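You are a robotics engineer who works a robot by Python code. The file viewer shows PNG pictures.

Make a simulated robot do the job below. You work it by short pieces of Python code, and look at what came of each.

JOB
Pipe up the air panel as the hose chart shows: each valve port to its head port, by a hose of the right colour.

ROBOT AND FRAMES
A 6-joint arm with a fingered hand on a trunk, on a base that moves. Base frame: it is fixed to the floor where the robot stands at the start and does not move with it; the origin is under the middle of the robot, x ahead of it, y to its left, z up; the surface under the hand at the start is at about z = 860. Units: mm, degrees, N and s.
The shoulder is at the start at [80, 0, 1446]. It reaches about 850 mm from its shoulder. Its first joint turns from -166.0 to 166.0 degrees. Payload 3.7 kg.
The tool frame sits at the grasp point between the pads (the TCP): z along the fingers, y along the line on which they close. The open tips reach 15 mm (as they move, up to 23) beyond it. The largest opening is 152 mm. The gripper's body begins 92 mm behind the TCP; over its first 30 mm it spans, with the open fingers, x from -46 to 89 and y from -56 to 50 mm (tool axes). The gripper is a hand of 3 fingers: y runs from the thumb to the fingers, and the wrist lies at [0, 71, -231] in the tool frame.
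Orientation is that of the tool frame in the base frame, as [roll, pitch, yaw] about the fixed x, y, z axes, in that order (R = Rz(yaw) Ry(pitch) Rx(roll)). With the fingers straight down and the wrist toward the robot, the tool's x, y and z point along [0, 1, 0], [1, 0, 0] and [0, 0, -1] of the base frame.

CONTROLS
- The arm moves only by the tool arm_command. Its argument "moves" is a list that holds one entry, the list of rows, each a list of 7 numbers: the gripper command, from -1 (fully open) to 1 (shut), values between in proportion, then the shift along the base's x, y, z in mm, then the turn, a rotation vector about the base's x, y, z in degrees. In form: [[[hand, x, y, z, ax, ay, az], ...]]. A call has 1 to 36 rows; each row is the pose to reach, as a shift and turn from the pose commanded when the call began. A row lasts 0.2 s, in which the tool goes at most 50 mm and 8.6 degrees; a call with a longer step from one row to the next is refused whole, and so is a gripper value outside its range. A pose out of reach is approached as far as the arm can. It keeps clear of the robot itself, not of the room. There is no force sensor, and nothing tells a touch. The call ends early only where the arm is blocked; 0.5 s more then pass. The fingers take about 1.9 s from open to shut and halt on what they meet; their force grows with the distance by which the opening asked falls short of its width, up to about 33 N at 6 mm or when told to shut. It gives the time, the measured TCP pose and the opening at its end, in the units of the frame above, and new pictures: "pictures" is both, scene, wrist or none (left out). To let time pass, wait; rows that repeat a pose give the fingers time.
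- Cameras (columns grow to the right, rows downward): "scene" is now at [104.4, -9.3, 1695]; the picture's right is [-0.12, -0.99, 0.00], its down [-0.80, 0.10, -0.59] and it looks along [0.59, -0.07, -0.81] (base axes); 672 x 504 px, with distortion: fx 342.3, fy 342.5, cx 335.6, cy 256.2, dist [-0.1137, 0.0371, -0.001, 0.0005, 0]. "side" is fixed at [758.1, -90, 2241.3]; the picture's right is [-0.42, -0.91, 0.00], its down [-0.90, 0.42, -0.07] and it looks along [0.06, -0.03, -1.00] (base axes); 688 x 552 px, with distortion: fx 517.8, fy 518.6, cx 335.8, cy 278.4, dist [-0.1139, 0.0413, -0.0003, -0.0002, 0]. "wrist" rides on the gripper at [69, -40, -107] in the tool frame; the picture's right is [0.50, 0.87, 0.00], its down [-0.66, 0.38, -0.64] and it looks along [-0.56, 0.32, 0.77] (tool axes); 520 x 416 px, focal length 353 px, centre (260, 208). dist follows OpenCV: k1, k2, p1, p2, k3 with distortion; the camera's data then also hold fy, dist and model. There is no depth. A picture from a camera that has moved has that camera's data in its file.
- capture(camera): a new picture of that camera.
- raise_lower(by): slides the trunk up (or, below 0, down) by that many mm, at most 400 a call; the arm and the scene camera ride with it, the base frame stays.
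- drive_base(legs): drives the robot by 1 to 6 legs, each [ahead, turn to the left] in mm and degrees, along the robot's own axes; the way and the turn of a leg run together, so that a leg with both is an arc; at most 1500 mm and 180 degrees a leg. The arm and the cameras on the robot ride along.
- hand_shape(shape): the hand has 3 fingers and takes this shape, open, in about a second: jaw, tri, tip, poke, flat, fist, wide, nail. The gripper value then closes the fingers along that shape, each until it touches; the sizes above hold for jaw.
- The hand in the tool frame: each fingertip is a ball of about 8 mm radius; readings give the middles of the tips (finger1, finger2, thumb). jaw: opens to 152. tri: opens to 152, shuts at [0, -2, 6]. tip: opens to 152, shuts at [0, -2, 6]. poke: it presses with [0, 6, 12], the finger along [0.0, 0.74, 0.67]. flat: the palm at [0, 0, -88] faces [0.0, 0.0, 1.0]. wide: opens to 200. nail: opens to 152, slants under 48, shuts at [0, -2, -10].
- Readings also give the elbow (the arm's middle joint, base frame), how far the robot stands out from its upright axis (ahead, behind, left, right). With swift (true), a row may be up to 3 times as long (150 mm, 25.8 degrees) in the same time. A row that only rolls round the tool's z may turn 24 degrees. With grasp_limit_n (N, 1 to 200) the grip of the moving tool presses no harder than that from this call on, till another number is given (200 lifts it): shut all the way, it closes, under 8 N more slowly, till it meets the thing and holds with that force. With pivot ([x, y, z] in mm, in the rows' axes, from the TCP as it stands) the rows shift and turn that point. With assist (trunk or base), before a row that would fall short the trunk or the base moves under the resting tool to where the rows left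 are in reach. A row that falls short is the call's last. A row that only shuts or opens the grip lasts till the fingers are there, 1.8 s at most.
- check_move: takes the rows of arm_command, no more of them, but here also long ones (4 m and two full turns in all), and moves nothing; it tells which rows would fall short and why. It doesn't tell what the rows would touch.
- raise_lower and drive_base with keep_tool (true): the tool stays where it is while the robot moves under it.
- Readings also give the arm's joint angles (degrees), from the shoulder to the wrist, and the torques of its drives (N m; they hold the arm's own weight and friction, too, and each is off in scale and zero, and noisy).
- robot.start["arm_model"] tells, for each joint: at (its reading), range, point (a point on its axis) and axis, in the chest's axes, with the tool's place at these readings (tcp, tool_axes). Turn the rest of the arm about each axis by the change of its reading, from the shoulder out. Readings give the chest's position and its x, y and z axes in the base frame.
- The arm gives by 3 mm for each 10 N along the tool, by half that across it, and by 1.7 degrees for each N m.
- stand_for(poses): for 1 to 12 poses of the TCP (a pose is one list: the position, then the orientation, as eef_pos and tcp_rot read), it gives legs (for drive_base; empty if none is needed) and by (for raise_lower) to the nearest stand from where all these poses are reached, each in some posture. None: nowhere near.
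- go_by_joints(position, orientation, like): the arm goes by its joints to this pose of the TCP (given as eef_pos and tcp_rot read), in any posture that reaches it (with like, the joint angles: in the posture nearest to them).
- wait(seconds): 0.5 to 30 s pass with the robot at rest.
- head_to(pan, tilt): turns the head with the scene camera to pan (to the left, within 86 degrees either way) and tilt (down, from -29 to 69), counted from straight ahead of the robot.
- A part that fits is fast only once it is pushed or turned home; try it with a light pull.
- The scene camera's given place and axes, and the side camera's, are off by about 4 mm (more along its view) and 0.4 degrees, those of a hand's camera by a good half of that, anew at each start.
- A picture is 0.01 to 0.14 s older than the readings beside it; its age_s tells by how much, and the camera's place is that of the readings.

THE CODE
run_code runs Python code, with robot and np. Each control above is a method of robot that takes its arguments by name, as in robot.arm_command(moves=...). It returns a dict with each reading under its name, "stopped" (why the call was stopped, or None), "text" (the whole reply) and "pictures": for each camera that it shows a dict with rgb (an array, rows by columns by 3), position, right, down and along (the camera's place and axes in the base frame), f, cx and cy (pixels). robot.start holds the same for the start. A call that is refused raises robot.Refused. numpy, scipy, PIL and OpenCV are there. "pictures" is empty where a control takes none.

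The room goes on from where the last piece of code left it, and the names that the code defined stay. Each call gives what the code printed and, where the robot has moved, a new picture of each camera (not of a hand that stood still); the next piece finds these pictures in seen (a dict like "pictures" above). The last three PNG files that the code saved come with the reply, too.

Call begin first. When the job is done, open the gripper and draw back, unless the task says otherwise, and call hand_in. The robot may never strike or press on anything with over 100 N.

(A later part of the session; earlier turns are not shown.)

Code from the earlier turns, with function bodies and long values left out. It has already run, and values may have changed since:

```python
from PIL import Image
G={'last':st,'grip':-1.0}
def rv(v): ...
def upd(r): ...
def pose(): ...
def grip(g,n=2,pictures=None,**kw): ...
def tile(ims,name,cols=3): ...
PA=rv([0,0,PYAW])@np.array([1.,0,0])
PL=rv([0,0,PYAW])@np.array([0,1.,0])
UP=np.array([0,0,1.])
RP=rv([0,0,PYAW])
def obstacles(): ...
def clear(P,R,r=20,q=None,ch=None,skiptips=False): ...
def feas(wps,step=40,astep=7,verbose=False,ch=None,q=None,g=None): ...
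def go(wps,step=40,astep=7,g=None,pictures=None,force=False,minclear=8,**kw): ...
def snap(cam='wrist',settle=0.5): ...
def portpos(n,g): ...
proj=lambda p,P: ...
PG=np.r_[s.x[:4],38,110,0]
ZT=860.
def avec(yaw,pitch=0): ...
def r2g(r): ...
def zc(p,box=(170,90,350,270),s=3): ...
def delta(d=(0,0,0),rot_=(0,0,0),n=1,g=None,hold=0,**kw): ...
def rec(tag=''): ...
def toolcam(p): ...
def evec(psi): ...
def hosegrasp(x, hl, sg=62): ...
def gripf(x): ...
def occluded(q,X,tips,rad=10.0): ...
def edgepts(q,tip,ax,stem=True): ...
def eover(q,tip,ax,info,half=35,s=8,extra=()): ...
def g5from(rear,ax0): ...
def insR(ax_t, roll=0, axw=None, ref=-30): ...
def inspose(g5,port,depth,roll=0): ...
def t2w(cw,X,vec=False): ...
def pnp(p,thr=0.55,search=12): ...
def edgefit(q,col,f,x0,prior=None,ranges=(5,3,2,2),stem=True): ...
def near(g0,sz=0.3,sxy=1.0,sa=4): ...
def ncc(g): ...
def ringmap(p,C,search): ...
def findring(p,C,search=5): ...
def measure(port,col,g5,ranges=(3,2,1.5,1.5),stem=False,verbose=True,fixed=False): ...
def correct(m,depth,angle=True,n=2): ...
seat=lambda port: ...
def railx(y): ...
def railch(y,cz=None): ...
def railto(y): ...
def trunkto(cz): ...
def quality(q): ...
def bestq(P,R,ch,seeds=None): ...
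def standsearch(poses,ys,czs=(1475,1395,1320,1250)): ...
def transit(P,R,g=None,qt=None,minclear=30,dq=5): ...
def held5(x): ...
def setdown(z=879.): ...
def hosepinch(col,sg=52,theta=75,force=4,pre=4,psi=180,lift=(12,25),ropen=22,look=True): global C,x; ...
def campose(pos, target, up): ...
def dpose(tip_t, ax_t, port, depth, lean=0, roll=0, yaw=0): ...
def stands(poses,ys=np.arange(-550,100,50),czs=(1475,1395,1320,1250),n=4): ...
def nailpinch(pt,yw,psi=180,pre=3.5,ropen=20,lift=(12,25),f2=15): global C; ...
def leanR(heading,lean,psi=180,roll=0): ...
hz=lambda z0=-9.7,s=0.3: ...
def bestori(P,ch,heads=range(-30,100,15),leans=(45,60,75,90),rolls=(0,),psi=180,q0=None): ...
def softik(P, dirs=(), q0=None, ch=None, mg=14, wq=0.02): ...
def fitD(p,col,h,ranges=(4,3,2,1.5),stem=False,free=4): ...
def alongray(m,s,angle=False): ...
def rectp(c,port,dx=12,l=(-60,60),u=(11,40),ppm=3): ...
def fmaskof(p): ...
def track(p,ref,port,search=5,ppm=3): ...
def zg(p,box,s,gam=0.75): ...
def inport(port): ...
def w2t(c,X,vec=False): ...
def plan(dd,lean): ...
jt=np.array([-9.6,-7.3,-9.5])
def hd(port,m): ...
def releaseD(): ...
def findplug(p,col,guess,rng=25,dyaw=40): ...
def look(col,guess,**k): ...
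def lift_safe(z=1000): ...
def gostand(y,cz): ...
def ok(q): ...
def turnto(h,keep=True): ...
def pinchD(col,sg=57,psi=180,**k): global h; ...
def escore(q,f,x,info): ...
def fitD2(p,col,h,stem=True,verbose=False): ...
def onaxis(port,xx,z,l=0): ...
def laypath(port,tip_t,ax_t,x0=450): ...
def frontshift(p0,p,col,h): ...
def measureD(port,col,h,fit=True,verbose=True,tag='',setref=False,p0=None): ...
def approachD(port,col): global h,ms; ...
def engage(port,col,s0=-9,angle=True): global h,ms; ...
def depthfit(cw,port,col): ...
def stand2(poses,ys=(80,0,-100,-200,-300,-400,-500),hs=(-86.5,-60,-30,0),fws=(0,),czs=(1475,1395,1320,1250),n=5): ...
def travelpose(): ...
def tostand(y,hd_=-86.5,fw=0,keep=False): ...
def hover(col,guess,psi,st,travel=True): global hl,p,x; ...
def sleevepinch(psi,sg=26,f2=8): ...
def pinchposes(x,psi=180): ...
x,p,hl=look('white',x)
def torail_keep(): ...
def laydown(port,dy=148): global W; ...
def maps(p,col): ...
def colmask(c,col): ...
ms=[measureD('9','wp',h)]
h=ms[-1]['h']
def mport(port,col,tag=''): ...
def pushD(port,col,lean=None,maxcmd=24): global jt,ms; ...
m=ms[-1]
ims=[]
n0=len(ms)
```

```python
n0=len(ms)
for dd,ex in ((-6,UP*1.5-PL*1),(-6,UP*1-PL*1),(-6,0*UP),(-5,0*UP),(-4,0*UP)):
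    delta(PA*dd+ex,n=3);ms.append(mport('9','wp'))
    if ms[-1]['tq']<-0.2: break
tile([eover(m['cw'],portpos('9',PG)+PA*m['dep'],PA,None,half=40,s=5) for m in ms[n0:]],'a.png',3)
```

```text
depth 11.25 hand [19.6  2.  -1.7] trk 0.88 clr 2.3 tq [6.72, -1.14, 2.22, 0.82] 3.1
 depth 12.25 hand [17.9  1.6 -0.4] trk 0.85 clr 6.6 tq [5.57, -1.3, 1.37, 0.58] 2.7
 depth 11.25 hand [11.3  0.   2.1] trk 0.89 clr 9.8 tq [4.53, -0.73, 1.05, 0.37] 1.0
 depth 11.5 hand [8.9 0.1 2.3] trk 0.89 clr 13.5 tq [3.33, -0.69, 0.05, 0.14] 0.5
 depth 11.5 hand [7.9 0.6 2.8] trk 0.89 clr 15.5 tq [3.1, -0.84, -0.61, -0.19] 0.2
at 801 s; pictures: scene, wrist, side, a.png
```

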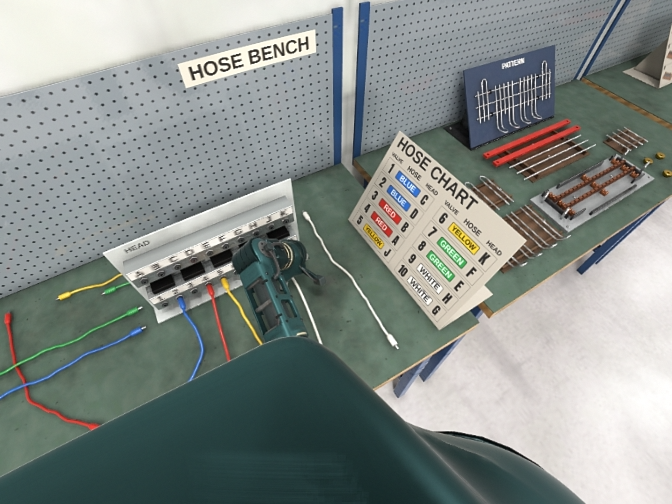

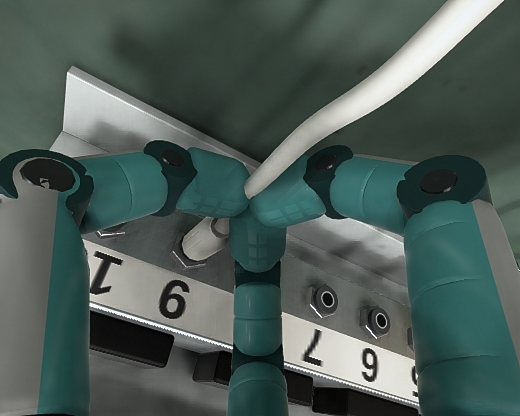

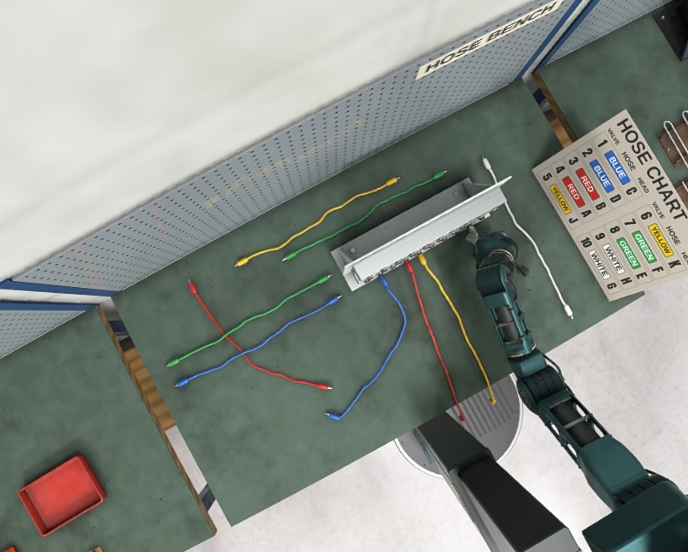

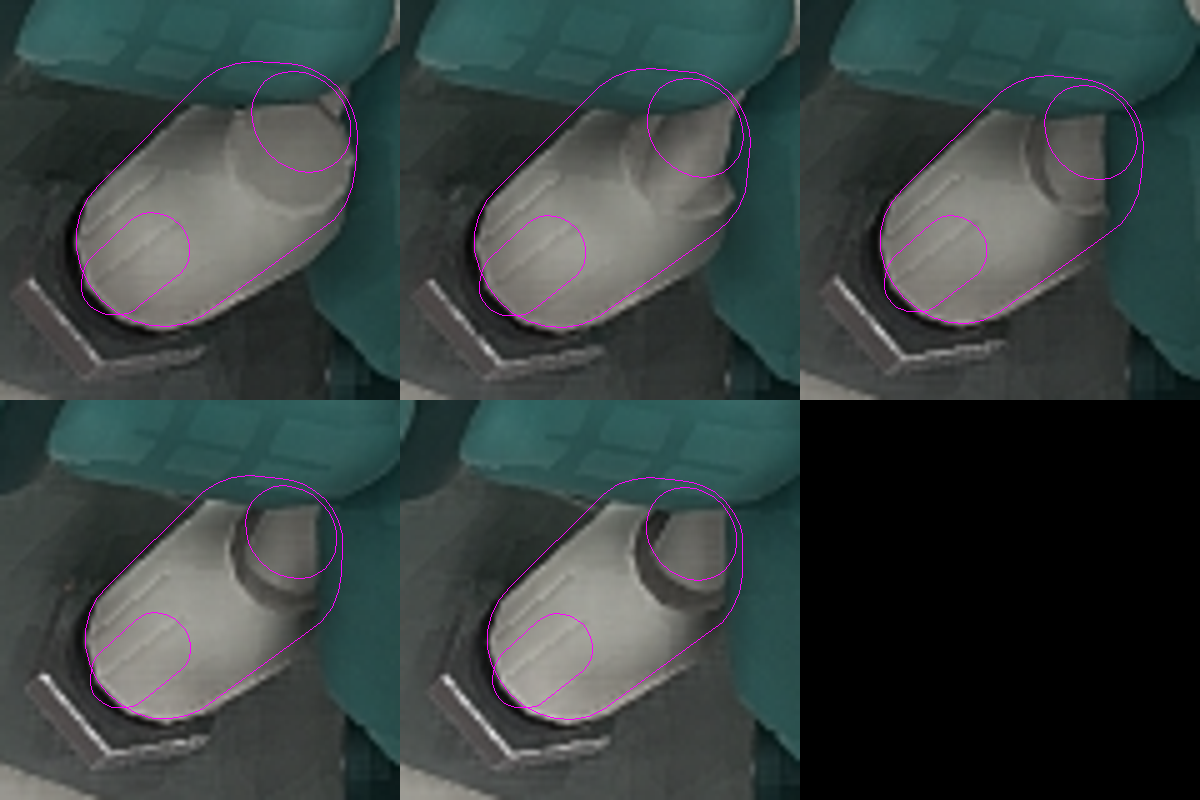

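```python
delta(PA*3,n=2);grip(r2g(26),3,grasp_limit_n=200);C=[];rec('open')
delta(-PA*6+UP*14,n=4);rec('up')
tile([zc(c_,(140,60,420,320),2) for c_ in C],'a.png',2)
```

```text
STOPPED: stopped in row 1: the arm was blocked; the commanded pose is now the measured one
open [ 765.3 -500.2  912.5] 0.7 [  7.    4.2 -10.1  -8.4   5.4 -10.1   0.2 -10.7  -8.5]
up [ 759.3 -498.7  926.2] 37.1 [ 23.1  13.3 -10.1 -23.4  13.  -10.9  -0.2 -26.2 -10.2]
at 805 s; pictures: scene, wrist, side, a.png
```

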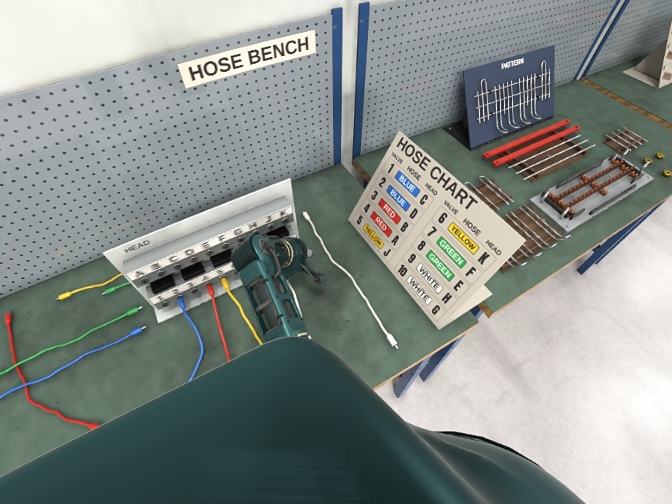

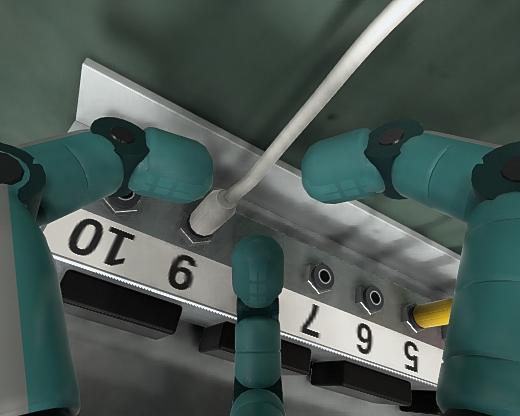

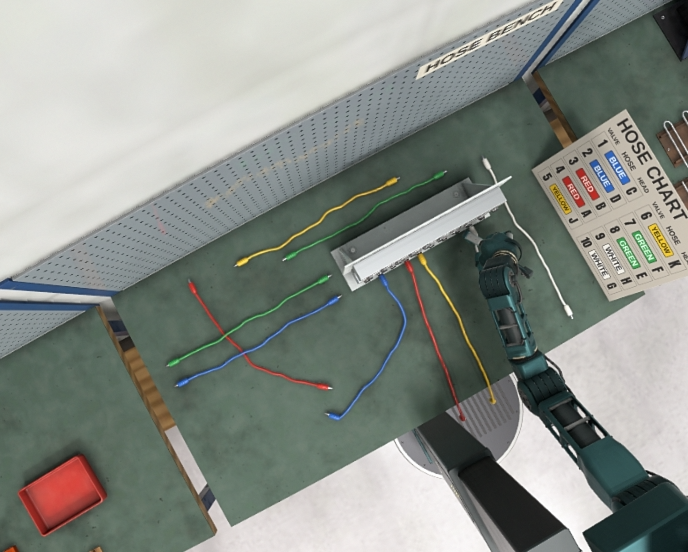

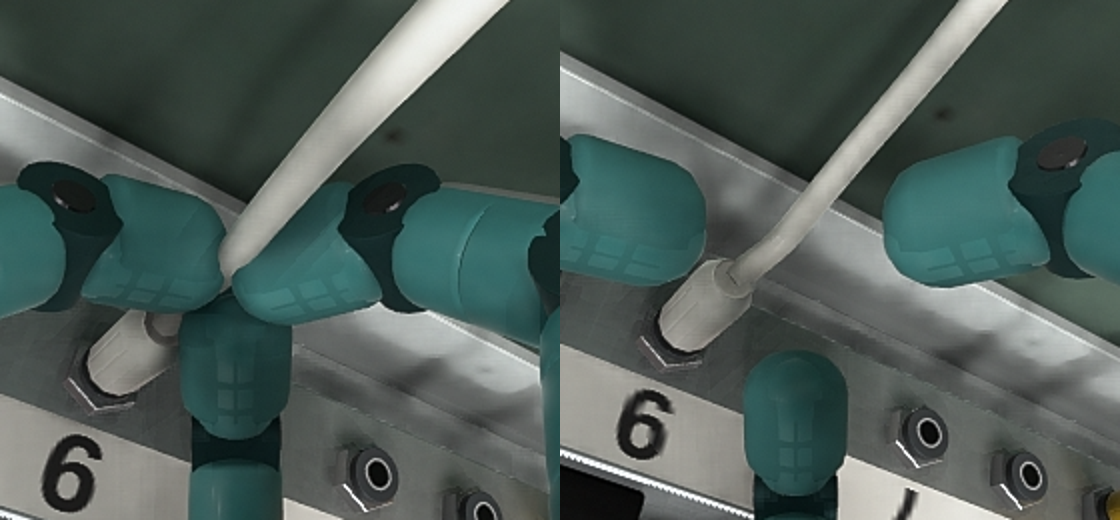

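```python
delta(-PA*30+UP*45,n=3);pw9=snap()
Image.fromarray(zg(pw9,(120,60,380,300),3)).save('c.png')
g_=np.array([757,385,97.]);S=stand2(pinchposes(g_),ys=(80,),hs=(-60,-30,0),fws=(0,80),czs=(1395,1320,1250));print(S)
```

```text
[(20.0, 80, -60, 0, 1250, [-95.0, 57.0, 0.0, 51.0, -19.0, -73.0, -152.0]), (19.7, 80, -30, 0, 1320, [-64.0, 44.0, 0.0, 62.0, -18.0, -71.0, -152.0]), (30.9, 80, -30, 80, 1395, [-73.0, 37.0, 0.0, 61.0, -24.0, -66.0, -141.0]), (25.3, 80, -30, 80, 1320, [-73.0, 39.0, 0.0, 74.0, -22.0, -79.0, -147.0]), (20.9, 80, -30, 80, 1250, [-73.0, 43.0, 0.0, 81.0, -22.0, -90.0, -151.0])]
at 806 s; pictures: scene, wrist, side, c.png
```

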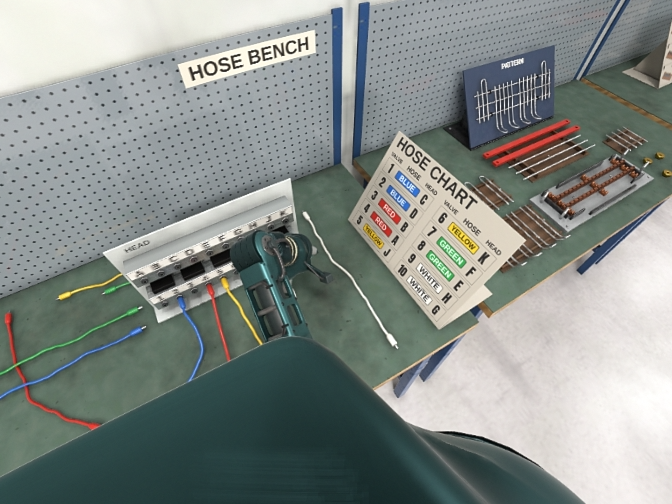

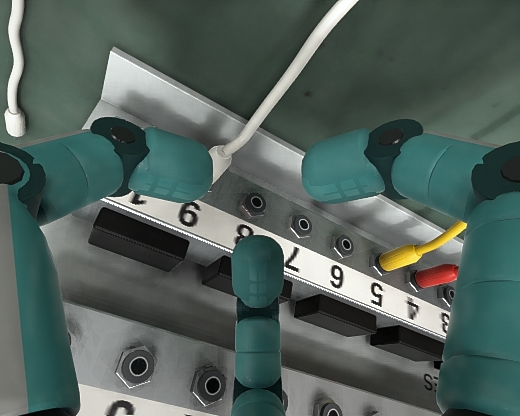

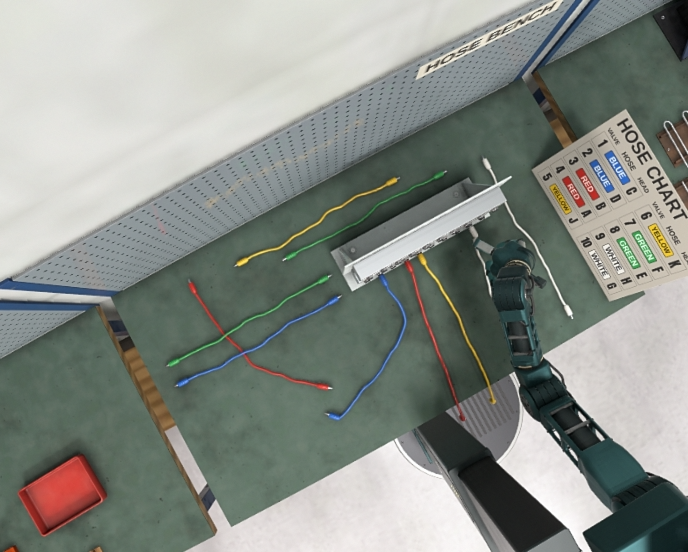

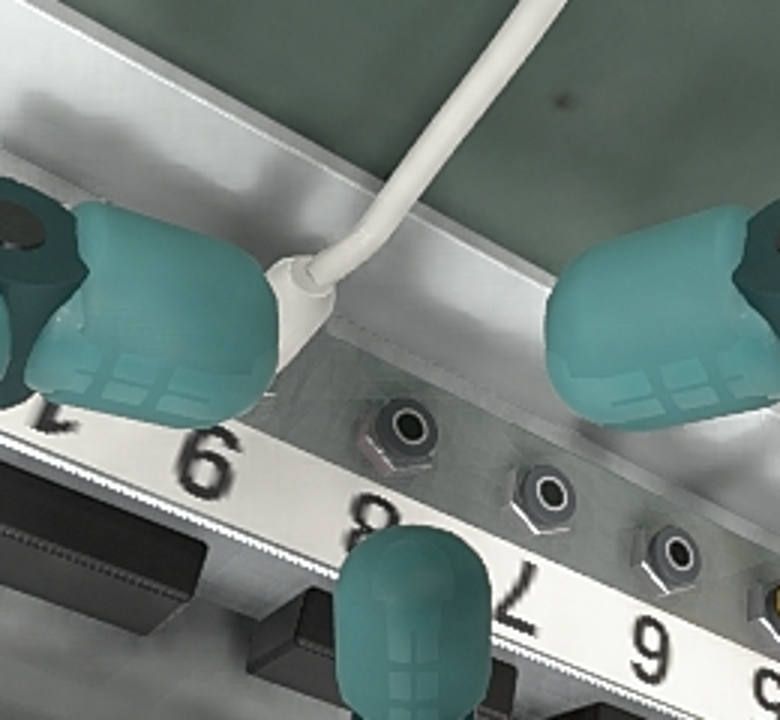

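```python
def pinchD(col,sg=57,psi=180,**k):
    global h
    pt,yw=hosegrasp(x,hl,sg);yw=(yw-x[2]+180)%360-180+x[2];pt2=np.r_[x[:2],pt[2]]-avec(x[2])*sg;print(pt,pt2,yw)
    pt=(pt+pt2)/2 if np.linalg.norm(pt-pt2)<4 else pt
    nailpinch(pt,(yw+x[2])/2,psi,**k)
    h,info=fitD2(C[-1],col,[-13,-6,-9.7,185,2]);print(h.round(1),round(info['rms'],2),info['n'])
    tile([zc(C[0],(140,130,320,310),2),zc(C[-1],(140,130,320,310),2),eover(toolcam(C[-1]),*held5(h),info,half=45,s=4)],'a.png',3)
hover('blue',[757,385,97],180,(70,-30,0,1320))
pinchD('blue')
```

```text
plug [760.4 381.6  91.8] 0.097 0.96
[-65.8, 47.3, 0.0, 56.8, -19.2, -69.0, -150.0] [180.0, 60.2, -29.8]
[762.2  324.62 865.5 ] [762.22 324.62 865.5 ] 91.3990749420066
down [759.5 323.3 857.7] 24.3 [ 16.4  10.1  -9.9 -16.5  10.1  -9.8   0.  -19.8  -9.9]
shut [760.7 324.3 857.6] 8.8 [ 10.5   5.9 -10.1  -9.1   4.4  -9.7   0.2 -12.8  -9.6]
lift [758.5 324.3 867.1] 8.2 [ 10.    6.2 -10.   -9.1   4.4  -9.7   0.2 -12.8  -9.6]
lift [758.5 324.  890. ] 8.0 [ 10.    6.2 -10.   -9.1   4.4  -9.7   0.2 -12.8  -9.6]
firm [758.5 324.  889.9] 7.2 [ 10.3   5.6 -10.9  -8.1   5.4 -10.5   1.2 -12.4 -10.4]
[-14.5  -7.9  -9.7 185.2   2.6] 0.47 105
at 831 s; pictures: scene, wrist, side, b.png, a.png
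```

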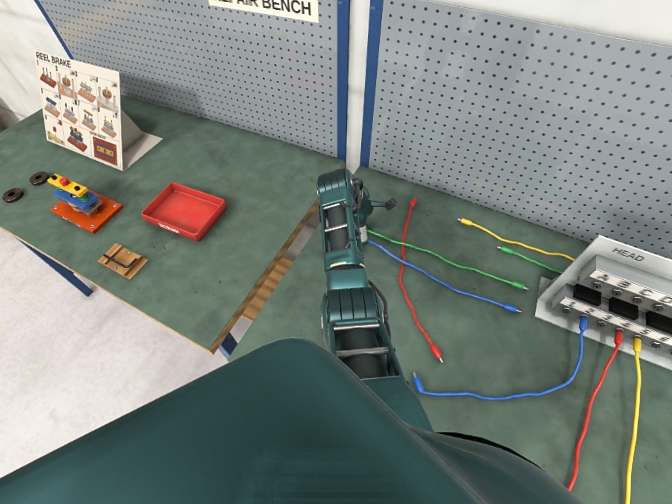

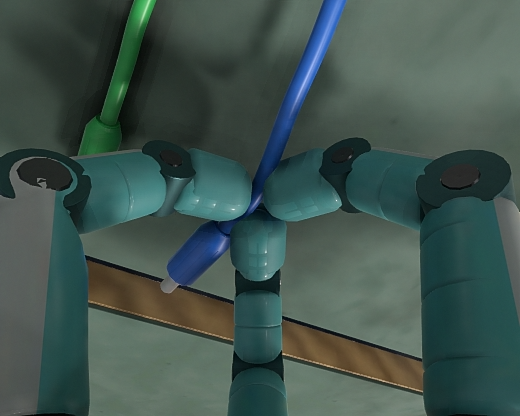

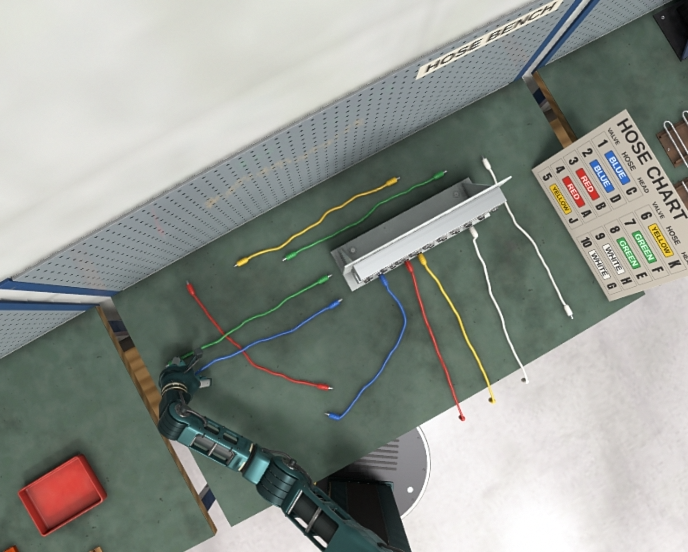

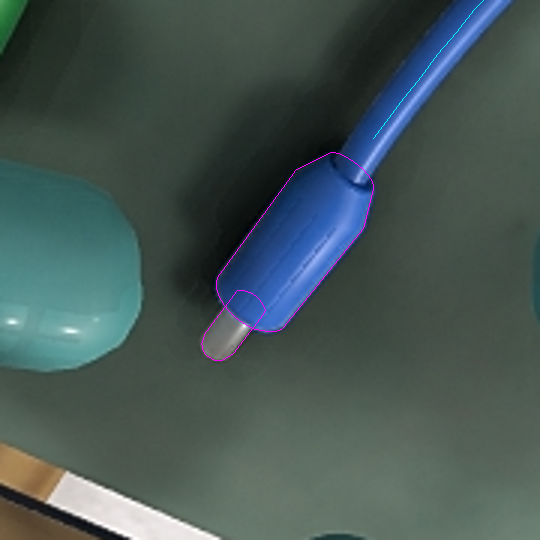

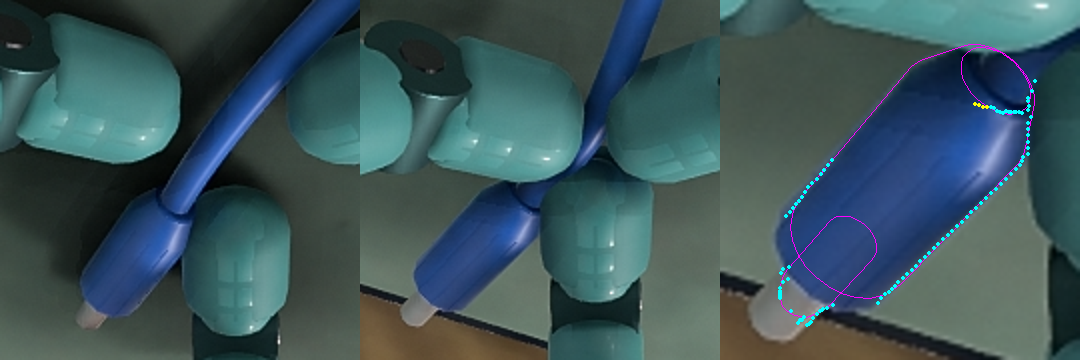

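```python
def fitD2(p,col,h,stem=True,verbose=False,wide=False):
    out=[]
    st=[(0,0,0),(0,-4,0),(0,4,0),(2,0,0),(-2,0,0),(2,-4,0),(-2,4,0)]+([(0,-8,0),(-2,-4,0),(-2,-8,0),(0,8,0),(0,0,5),(0,0,-5),(0,-5,5),(0,5,5),(0,12,0)] if wide else [])
    for dx,el,az in st:
        h0=np.array(h,float);h0[:2]+=evec(h[3])[:2]*-dx;h0[4]+=el;h0[3]+=az
        try: hn,info=fitD(p,col,h0,stem=stem,ranges=(4,3,2,1.5))
        except Exception: continue
        out.append((escore(toolcam(p),held5,hn,info),hn,info))
        if verbose: print(round(out[-1][0],1),hn.round(1))
    b=max(out,key=lambda o:o[0]);return b[1],b[2]
h,info=fitD2(C[-1],'blue',[-13,-6,-9.7,185,2],wide=True);print(h);tile([eover(toolcam(C[-1]),*held5(h),info,half=45,s=4)],'b.png',1)
trunkto(1475)
W=[([750,250,1110],leanR(92,30)),([720,150,1240],leanR(90,60)),([660,60,1365],leanR(90,88))]
print(feas(W,30,7));go(W,step=30,astep=7)
torail_keep();laydown('1')
```

```text
[-13.24  -7.6   -9.7  189.45  -4.74]
{'margin': 18.1, 'err': 0.0, 'maxjump': 10.8, 'q': array([  -0.48,   28.81,    0.  ,  112.11,   80.92,  -84.64, -129.78]), 'clear': (193.9, 'plate', 'cam')}
{'margin': 5.5, 'err': 0.0, 'maxjump': 13.2, 'q': array([-84.94,  36.16,   0.  ,  46.87, -39.81, -79.91, -98.64]), 'clear': (61.7, 'headblk', 'palm')}
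at 864 s; pictures: scene, wrist, side, b.png
```

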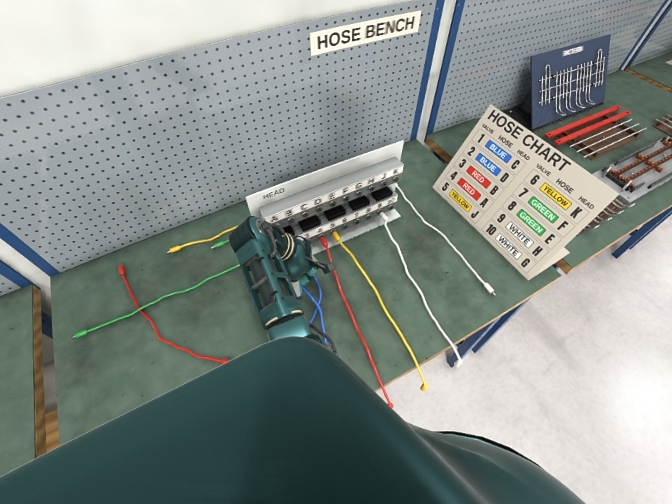

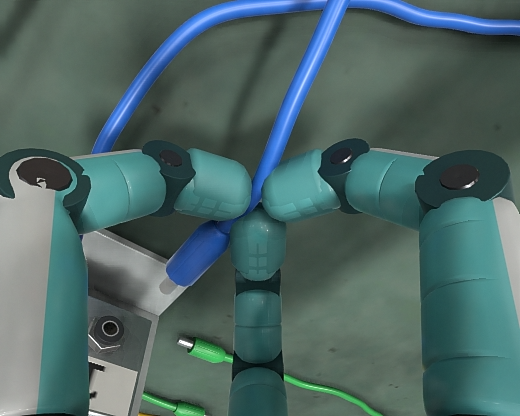

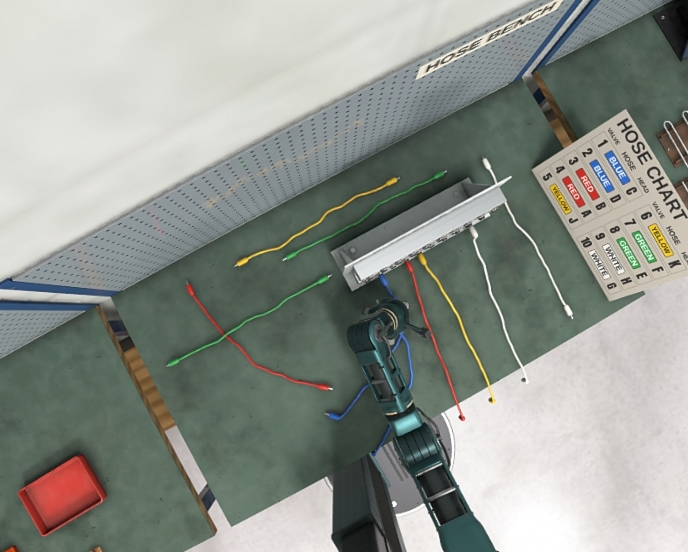

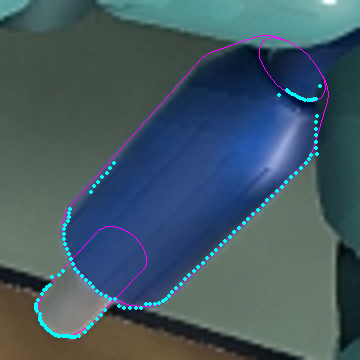

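```python
def approachD(port,col):
    global h,ms
    m=measureD(port,col,h,fit=False,setref=True);correct(m,-22);m=measureD(port,col,h,fit=False,setref=True)
    if G['ref'] is None:
        correct(m,-28);m=measureD(port,col,h,fit=False,setref=True)
    assert G['ref'] is not None,'no ring'
    alongray(m,-15);p=snap();h,info=fitD2(p,col,h,wide=True)
    ms=[measureD(port,col,h)];h=ms[-1]['h'];G['p0']=ms[-1]['p']
    engage(port,col)
def engage(port,col,s0=-10,angle=True):
    global h,ms
    alongray(ms[-1],s0,angle);ms=[measureD(port,col,h)];h=ms[-1]['h'];p0=G['p0']=ms[-1]['p'];G['tq0']=G['last']['joint torques'][5]
    s_=-6
    for k in range(14):
        alongray(ms[-1],s_);m=measureD(port,col,h,fit=False,p0=p0);ms.append(m)
        if (np.linalg.norm(m['sh'])>1.3 and m['s']>-4.5) or s_>6: break
        if np.linalg.norm(m['perp'])<0.8 or s_>-2: s_=max(s_+2,min(m['s']+1.5,s_+4))
    tip_t,_=held5(h);u,v=proj(toolcam(p0),tip_t)[0].round().astype(int)
    tile([ms[0]['im']]+[zg(m['p'],(u-27,v-27,u+28,v+28),6,0.6) for m in ms[-2:]],'a.png',3)
approachD('1','blue')
```

```text
dlu [-50.3   2.9   8.4] s -40.2 perp [-22.8  13.3 -17.4] ang [-0.1  0.5] h  sh [0. 0.] ['1'] [-0.6  3.3 -1.4] tq6 0.3
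 dlu [-22.4   0.2   0. ] s -15.7 perp [-11.7   4.1 -10.1] ang [-0.2 -0. ] h  sh [0. 0.] ['1'] [-0.2  3.4 -0.7] tq6 0.36
 dlu [-8.6 -4.9  9.8] s -13.8 perp [ 1.2 -0.8  0.8] ang [-0.1  0.7] h [-13.8  -8.1  -9.7 189.2  -5.4] sh [0. 0.] 0.95 [-0.1  3.7 -1.3] tq6 0.36
 dlu [-7.2 -2.7  6.2] s -9.9 perp [-0.3  0.2 -0.3] ang [0.2 0.6] h [-13.1  -8.1  -9.7 189.3  -6.1] sh [0. 0.] 0.92 [-0.1  3.1 -1.4] tq6 0.35
 dlu [-7.6 -3.6  6.8] s -10.8 perp [-0.1 -0.4 -0.3] ang [0.4 0.5] h  sh [-0.  -0.1] 0.91 [0.  1.4 2.4] tq6 0.33
 dlu [-0.7  0.4  1.6] s -1.4 perp [0.3 0.8 0.7] ang [0.3 0.5] h  sh [-0.1  0. ] 0.93 [-0.1  2.8  0.7] tq6 0.38
 dlu [-2.6 -1.2  2.2] s -3.6 perp [-0.1 -0.2 -0.2] ang [0.2 0.6] h  sh [0.  0.1] 0.93 [-0.2  4.3  1.2] tq6 0.29
 dlu [-1.3 -1.1  1.7] s -2.4 perp [ 0.3 -0.4  0.1] ang [0.3 0.6] h  sh [0. 0.] 0.92 [-0.1  3.8  1.2] tq6 0.27
 dlu [ 0.7  0.3 -0.7] s 1.0 perp [-0.1  0.  -0. ] ang [0.3 0.6] h  sh [-0.1  0.1] 0.93 [-0.1  3.2  0.4] tq6 0.32
 dlu [ 0.1  0.1 -0.8] s 0.7 perp [-0.4 -0.1 -0.4] ang [0.3 0.5] h  sh [ 0.1 -0.4] 0.92 [-0.1  3.2  0.3] tq6 0.92
 dlu [ 1.1  1.1 -4.1] s 3.8 perp [-1.5 -0.1 -1.6] ang [0.3 0.5] h  sh [-0.4  1. ] 0.92 [-0.1  3.7  1.5] tq6 1.78
 dlu [ 3.   2.  -4.7] s 5.8 perp [-1.   0.3 -0.9] ang [0.1 0.4] h  sh [ 0.8 -2.2] 0.93 [-0.1  2.8 -0.4] tq6 2.23
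at 883 s; pictures: scene, wrist, side, a.png
```

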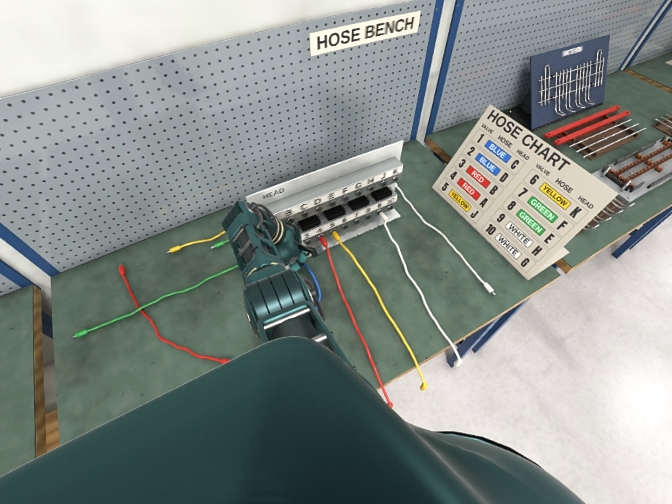

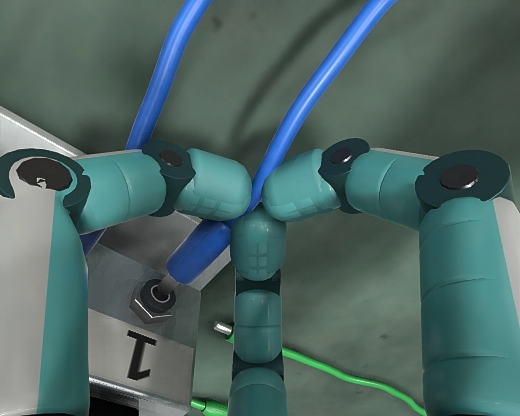

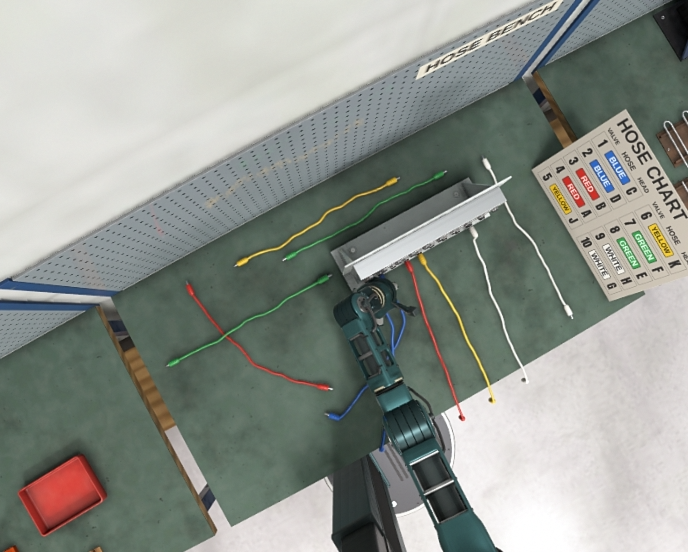

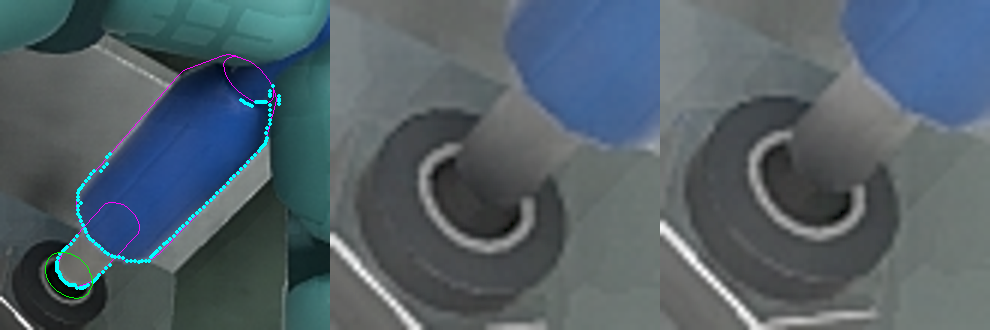

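```python
AIM=0.55
def aimvec(m):
    u=UP-m['rd']*(m['rd']@UP);return u/np.linalg.norm(u)*AIM
def alongray(m,s,angle=False):
    d=m['rd']*(s-m['s'])-m['perp']+aimvec(m);ro=np.degrees(np.cross(m['ax'],PA)) if angle else np.zeros(3)
    return delta(d,ro,n=max(2,int(np.linalg.norm(d)/6)+1,int(np.linalg.norm(ro)/3)+1),pivot=[float(v) for v in pose()[1]@m['tip_t']])
def engage(port,col,s0=-9,angle=True):
    global h,ms
    alongray(ms[-1],s0,angle);ms=[measureD(port,col,h)];h=ms[-1]['h'];p0=G['p0']=ms[-1]['p'];tq0=G['tq0']=G['last']['joint torques'][5]
    s_=-5
    for k in range(14):
        alongray(ms[-1],s_);m=measureD(port,col,h,fit=False,p0=p0);ms.append(m)
        if (np.linalg.norm(m['sh'])>1.3 and m['s']>-4.5) or s_>6 or G['last']['joint torques'][5]-tq0>0.4: break
        if np.linalg.norm(m['perp']-aimvec(m))<0.7 or s_>0: s_=max(s_+1.5,min(m['s']+1.5,s_+3))
    tip_t,_=held5(h);u,v=proj(toolcam(p0),tip_t)[0].round().astype(int)
    tile([ms[0]['im']]+[zg(m['p'],(u-27,v-27,u+28,v+28),6,0.6) for m in ms[-2:]],'a.png',3)
delta(-PA*9+UP*4,n=3);ms.append(measureD('1','blue',h));h=ms[-1]['h']
engage('1','blue')
```

```text
dlu [-1.1  4.6  1.1] s -0.1 perp [-1.3  4.6  1.1] ang [-0.9  1.9] h [-12.9  -5.4  -9.7 190.5  -7.3] sh [0. 0.] 0.92 [-0.2  4.3  0.2] tq6 0.25
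 dlu [-12.   -6.8  14.6] s -20.0 perp [ 1.5 -0.5  1.2] ang [-13.6  11.1] h [ -9.5   0.9  -9.7 204.8 -18.4] sh [0. 0.] 0.93 [-0.1  3.8 -0.7] tq6 0.32
code137:6: RuntimeWarning: invalid value encountered in scalar divide
  sub=lambda a_,b_,c_:(a_-c_)/(2*(a_-2*b_+c_))
 dlu [-5.9 -2.   5.4] s -8.2 perp [-0.4  0.6 -0.1] ang [-13.7  11.2] h  sh [nan nan] 0.92 [-0.1  3.1  1.9] tq6 0.56
 dlu [-3.6 -1.4  3.4] s -5.1 perp [-0.2  0.2 -0.1] ang [-13.8  11.2] h  sh [nan nan] 0.93 [-0.2  4.4 -1. ] tq6 1.08
at 890 s; pictures: scene, wrist, side, a.png
```

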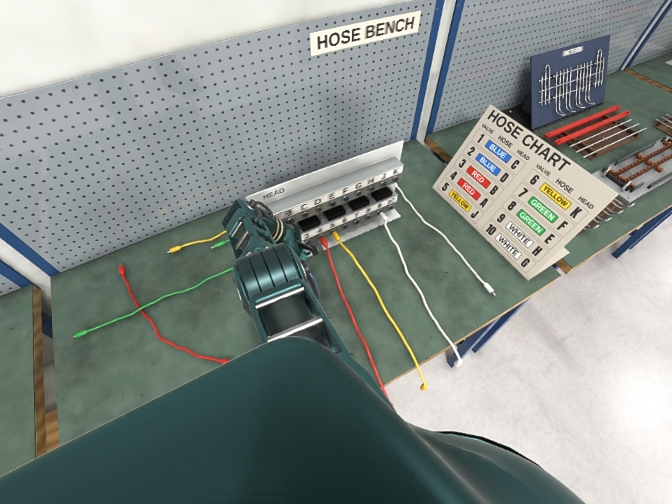

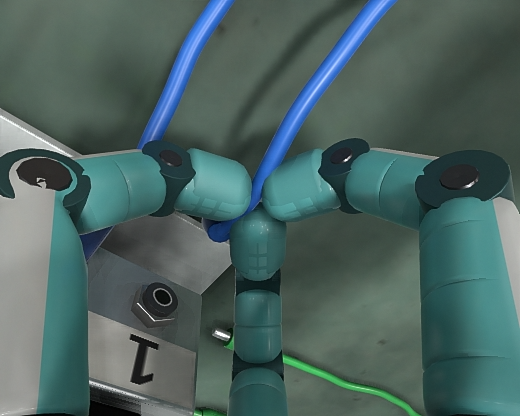

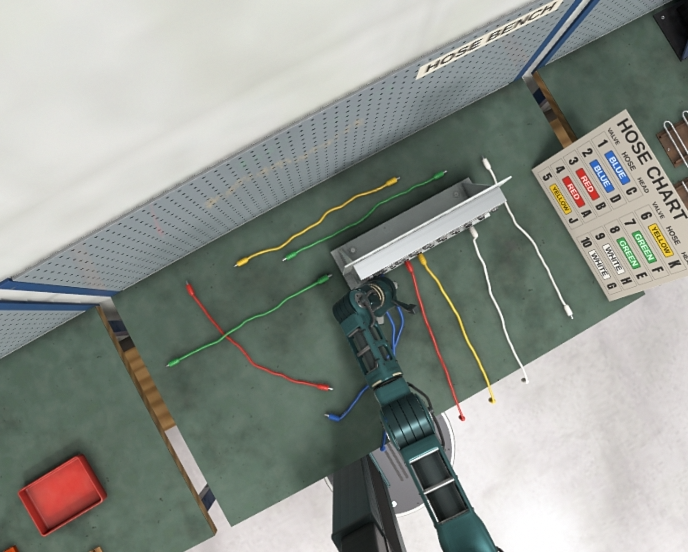

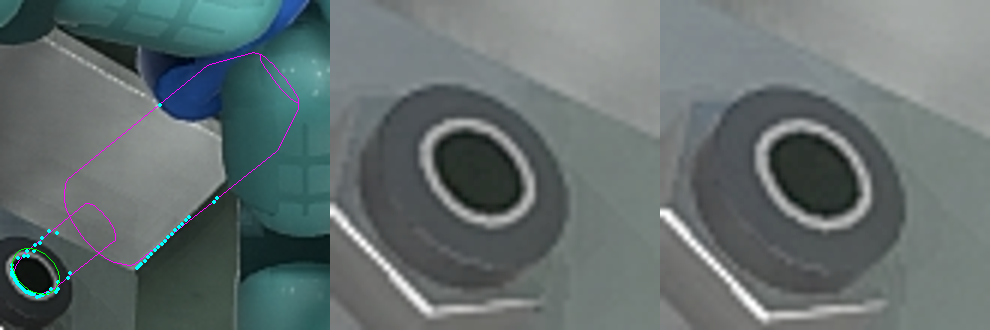

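```python
print(clear(*pose(),10))
delta(-PA*45+UP*15,n=5);C=[];rec()
delta(rot_=-PL*30,n=5);rec()
tile([zc(c_,(140,110,350,320),3) for c_ in C],'a.png',2)
```

```text
(3.0, 'headblk', 'palm')
 [ 694.7 -200.2  923.6] 7.3 [ 10.3   5.6 -10.9  -8.2   3.4 -10.9   1.2 -12.4 -10.4]
 [ 693.9 -200.1  923. ] 7.2 [ 10.3   5.6 -10.9  -8.2   3.4 -10.9   1.2 -12.4 -10.4]
at 894 s; pictures: scene, wrist, side, a.png
```

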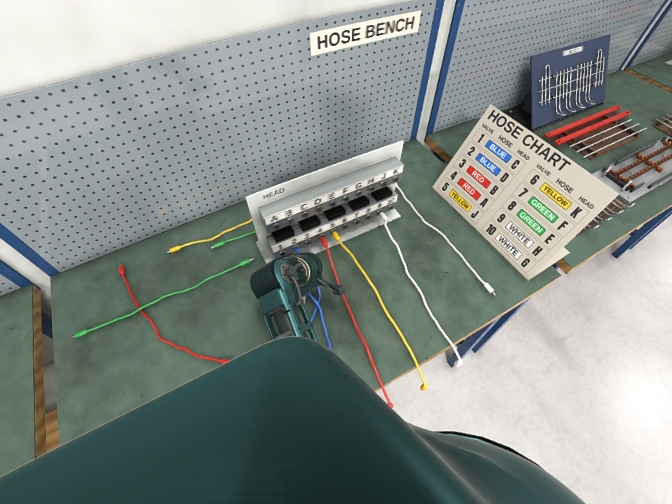

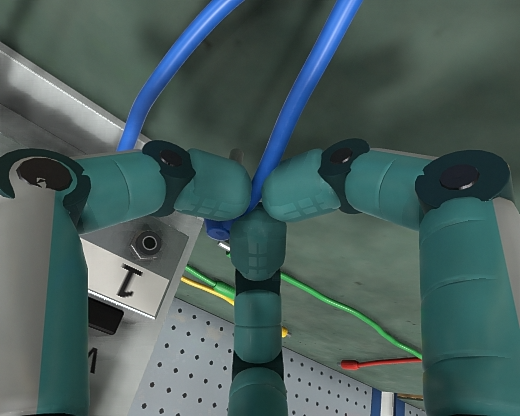

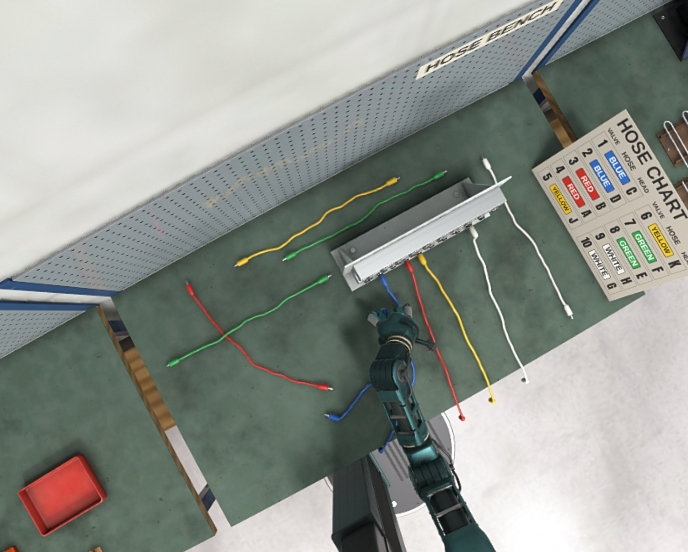

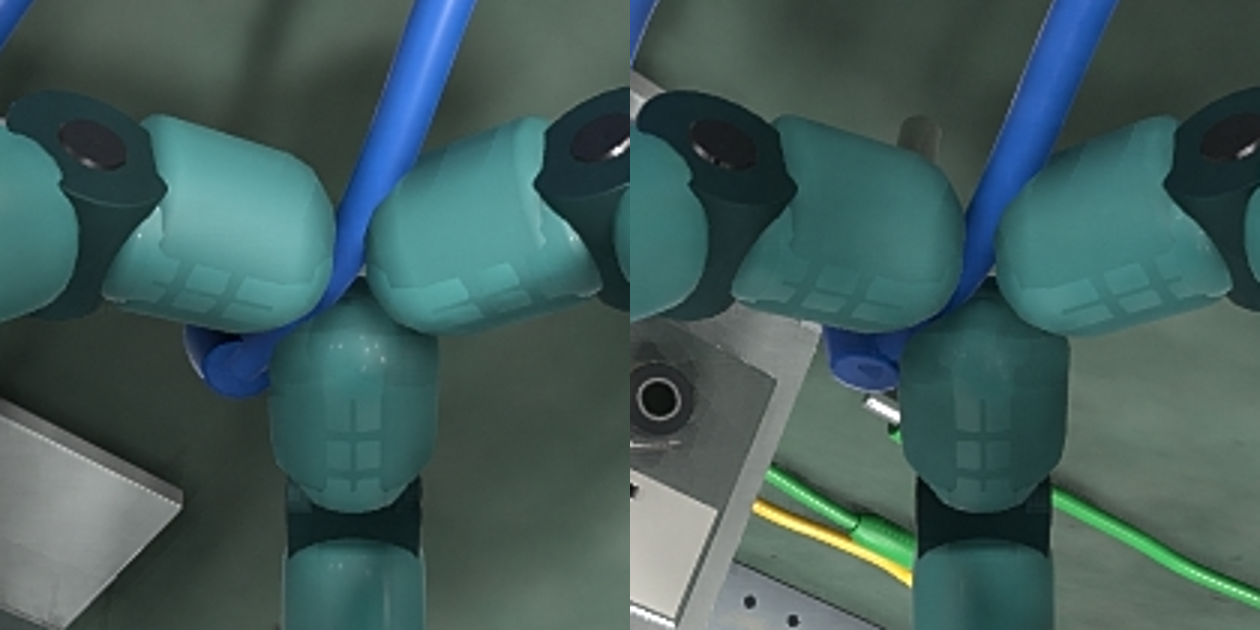

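```python
_obst=obstacles
def obstacles():
    O=_obst();O['headfit']=((portpos('E',PG)+portpos('F',PG))/2+PA*6,RP,np.array([6,181,9.]));return O
for sl in (0,12,24):
    ax_t=rv(np.cross([0,0,1.],evec(150))*sl)@np.array([0,0,1.]);tip_t=np.array([0,0,-10.])+ax_t*30
    for roll in (-75,-50,-25,0,25,50):
        R=insR(ax_t,roll);Ps=[portpos('1',PG)+PA*d_-R@tip_t for d_ in (-50,11)]
        S=stands([(P_,R) for P_ in Ps],ys=(-50,-150,-250),czs=(1395,1320),n=1)
        if S:
            ch=railch(S[0][1],S[0][2]);q=bestq(Ps[1],R,ch);print(sl,roll,S[0],clear(Ps[1],R,14,q,ch),clear(Ps[0],R,14,bestq(Ps[0],R,ch),ch))
```

```text
0 -75 (23.3, -150, 1320, [-99.0, 2.0, 0.0, 71.0, -138.0, -58.0, 6.0]) (-46.6, 'table', 'wrist') (-46.6, 'table', 'wrist')
0 -50 (35.9, -50, 1320, [-83.0, 0.0, 0.0, 79.0, -126.0, -38.0, 20.0]) (-20.6, 'table', 'wrist') (-20.6, 'table', 'wrist')
0 -25 (43.3, -50, 1320, [-84.0, -1.0, 0.0, 88.0, -89.0, -33.0, 5.0]) (-39.9, 'table', 'cam') (-39.9, 'table', 'cam')
0 0 (44.8, -50, 1320, [-82.0, -1.0, 0.0, 95.0, -50.0, -35.0, -12.0]) (-48.2, 'table', 'cam') (-48.2, 'table', 'cam')
0 25 (48.1, -50, 1320, [-78.0, -1.0, 0.0, 99.0, -17.0, -42.0, -22.0]) (-40.0, 'table', 'cam') (-40.0, 'table', 'cam')
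0 50 (47.0, -50, 1320, [-72.0, 0.0, 0.0, 100.0, 9.0, -50.0, -25.0]) (-16.9, 'table', 'cam') (-16.9, 'table', 'cam')
12 -75 (27.4, -50, 1320, [-88.0, 3.0, 0.0, 73.0, -135.0, -55.0, 1.0]) (-34.9, 'table', 'wrist') (-34.9, 'table', 'wrist')
12 -50 (38.3, -50, 1320, [-90.0, 1.0, 0.0, 85.0, -103.0, -47.0, -9.0]) (-3.0, 'table', 'f1') (-3.0, 'table', 'f1')
12 -25 (40.1, -50, 1320, [-87.0, -0.0, 0.0, 95.0, -69.0, -46.0, -23.0]) (-18.2, 'table', 'cam') (-18.2, 'table', 'cam')
12 0 (44.6, -50, 1320, [-82.0, 1.0, 0.0, 102.0, -36.0, -51.0, -34.0]) (-24.2, 'table', 'cam') (-24.2, 'table', 'cam')
12 25 (44.5, -50, 1395, [-75.0, 2.0, 0.0, 88.0, -10.0, -42.0, -35.0]) (-18.3, 'table', 'cam') (-18.3, 'table', 'cam')
12 50 (45.9, -50, 1320, [-67.0, 5.0, 0.0, 101.0, 17.0, -66.0, -38.0]) (-3.0, 'table', 'th') (-3.0, 'table', 'th')
24 -75 (31.8, -50, 1320, [-95.0, 6.0, 0.0, 71.0, -122.0, -66.0, -16.0]) (-24.1, 'table', 'wrist') (-24.1, 'table', 'wrist')
24 -50 (32.7, -50, 1320, [-95.0, 4.0, 0.0, 87.0, -92.0, -60.0, -27.0]) (2.8, 'table', 'f1') (2.8, 'table', 'f1')
24 -25 (37.3, -50, 1395, [-91.0, 4.0, 0.0, 82.0, -70.0, -55.0, -21.0]) (6.1, 'table', 'cam') (6.1, 'table', 'cam')
24 0 (44.2, -50, 1395, [-83.0, 4.0, 0.0, 91.0, -36.0, -54.0, -36.0]) (2.5, 'table', 'cam') (2.5, 'table', 'cam')
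24 25 (46.1, -50, 1395, [-73.0, 6.0, 0.0, 91.0, -5.0, -59.0, -47.0]) (6.0, 'table', 'cam') (6.0, 'table', 'cam')
24 50 (45.9, -150, 1395, [-80.0, 4.0, 0.0, 91.0, 13.0, -62.0, -36.0]) (2.8, 'table', 'th') (2.8, 'table', 'th')
at 894 s; pictures: none, as the robot has not moved
```

```python
def slantR(heading,sl,psi=180,toward=150):
    # hand nearly upright, ψ direction along `heading`, leaned so that world-down lies `sl` degrees toward tool direction `toward`
    R=leanR(heading,0,psi);a_=R@evec(toward);return rv(np.cross(UP,a_)*sl)@R
print(G['last']['robot x, y, heading'])
for P_ in ([600,-150,890],[640,-120,890],[680,-130,890]):
  for hd_ in (0,20,40):
    R=slantR(hd_,28);out=[]
    for y in (-50,70):
      for cz in (1475,1395):
        ch=railch(y,cz);q=bestq(np.array(P_,float),R,ch)
        out.append(None if q is None else (round(quality(q)),clear(np.array(P_,float),R,18,q,ch)[0]))
    print(P_,hd_,out)
print(slantR(0,28).T@-UP)
```

```text
[190.5, -43.5, -84.7]
[600, -150, 890] 0 [None, (6, 14.5), None, (16, 14.5)]
[600, -150, 890] 20 [None, (13, 14.5), (17, 14.5), (25, 14.5)]
[600, -150, 890] 40 [(23, 14.5), (23, 14.5), (34, 14.5), (37, 14.5)]
[640, -120, 890] 0 [None, None, None, None]
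[640, -120, 890] 20 [None, (19, 14.5), None, (26, 14.5)]
[640, -120, 890] 40 [None, (21, 14.5), (22, 14.5), (36, 14.5)]
[680, -130, 890] 0 [None, None, None, None]
[680, -130, 890] 20 [None, None, None, None]
[680, -130, 890] 40 [None, (24, 14.5), None, (30, 14.5)]
[-0.41  0.23  0.88]
at 894 s; pictures: none, as the robot has not moved
```

```python
jt=np.array([-13,-8,-9.7]);R=slantR(32,28);J0=np.array([690,-130,ZT+42.])
W=[(J0+[0,0,25]-R@jt,R)];print(feas(W));go(W,step=15,astep=5);C=[];rec('hang')
upd(robot.wait(seconds=1.5));go([(J0+[0,0,4]-R@jt,R)],step=6,minclear=0);rec('near')
for k in range(3): delta([0,0,-2],n=1);rec('dn')
tile([zc(c_,(170,140,300,270),4) for c_ in C],'a.png',3)
```

```text
{'margin': 23.1, 'err': 0.0, 'maxjump': 11.0, 'q': array([-101.72,   39.84,    0.  ,   47.48,  -58.14,  -91.91, -114.22]), 'clear': (51.0, 'table', 'f2')}
hang [ 672.6 -133.2  922.7] 7.3 [ 10.3   5.6 -10.9  -8.5   4.3 -11.9   1.2 -12.4 -10.4]
near [ 672.5 -134.2  899.9] 7.3 [ 10.3   5.6 -10.9  -8.5   4.3 -11.9   1.2 -12.4 -10.4]
dn [ 673.3 -134.5  897.4] 7.3 [ 10.3   5.6 -10.9  -8.5   4.3 -11.9   1.2 -12.4 -10.4]
dn [ 673.8 -133.8  897. ] 7.3 [ 10.3   5.6 -10.9  -8.5   4.3 -11.9   1.2 -12.4 -10.4]
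dn [ 673.8 -133.5  894.5] 7.5 [ 10.3   5.6 -10.9  -8.5   4.3 -11.9   1.2 -12.4 -10.4]
at 904 s; pictures: scene, wrist, side, a.png
```

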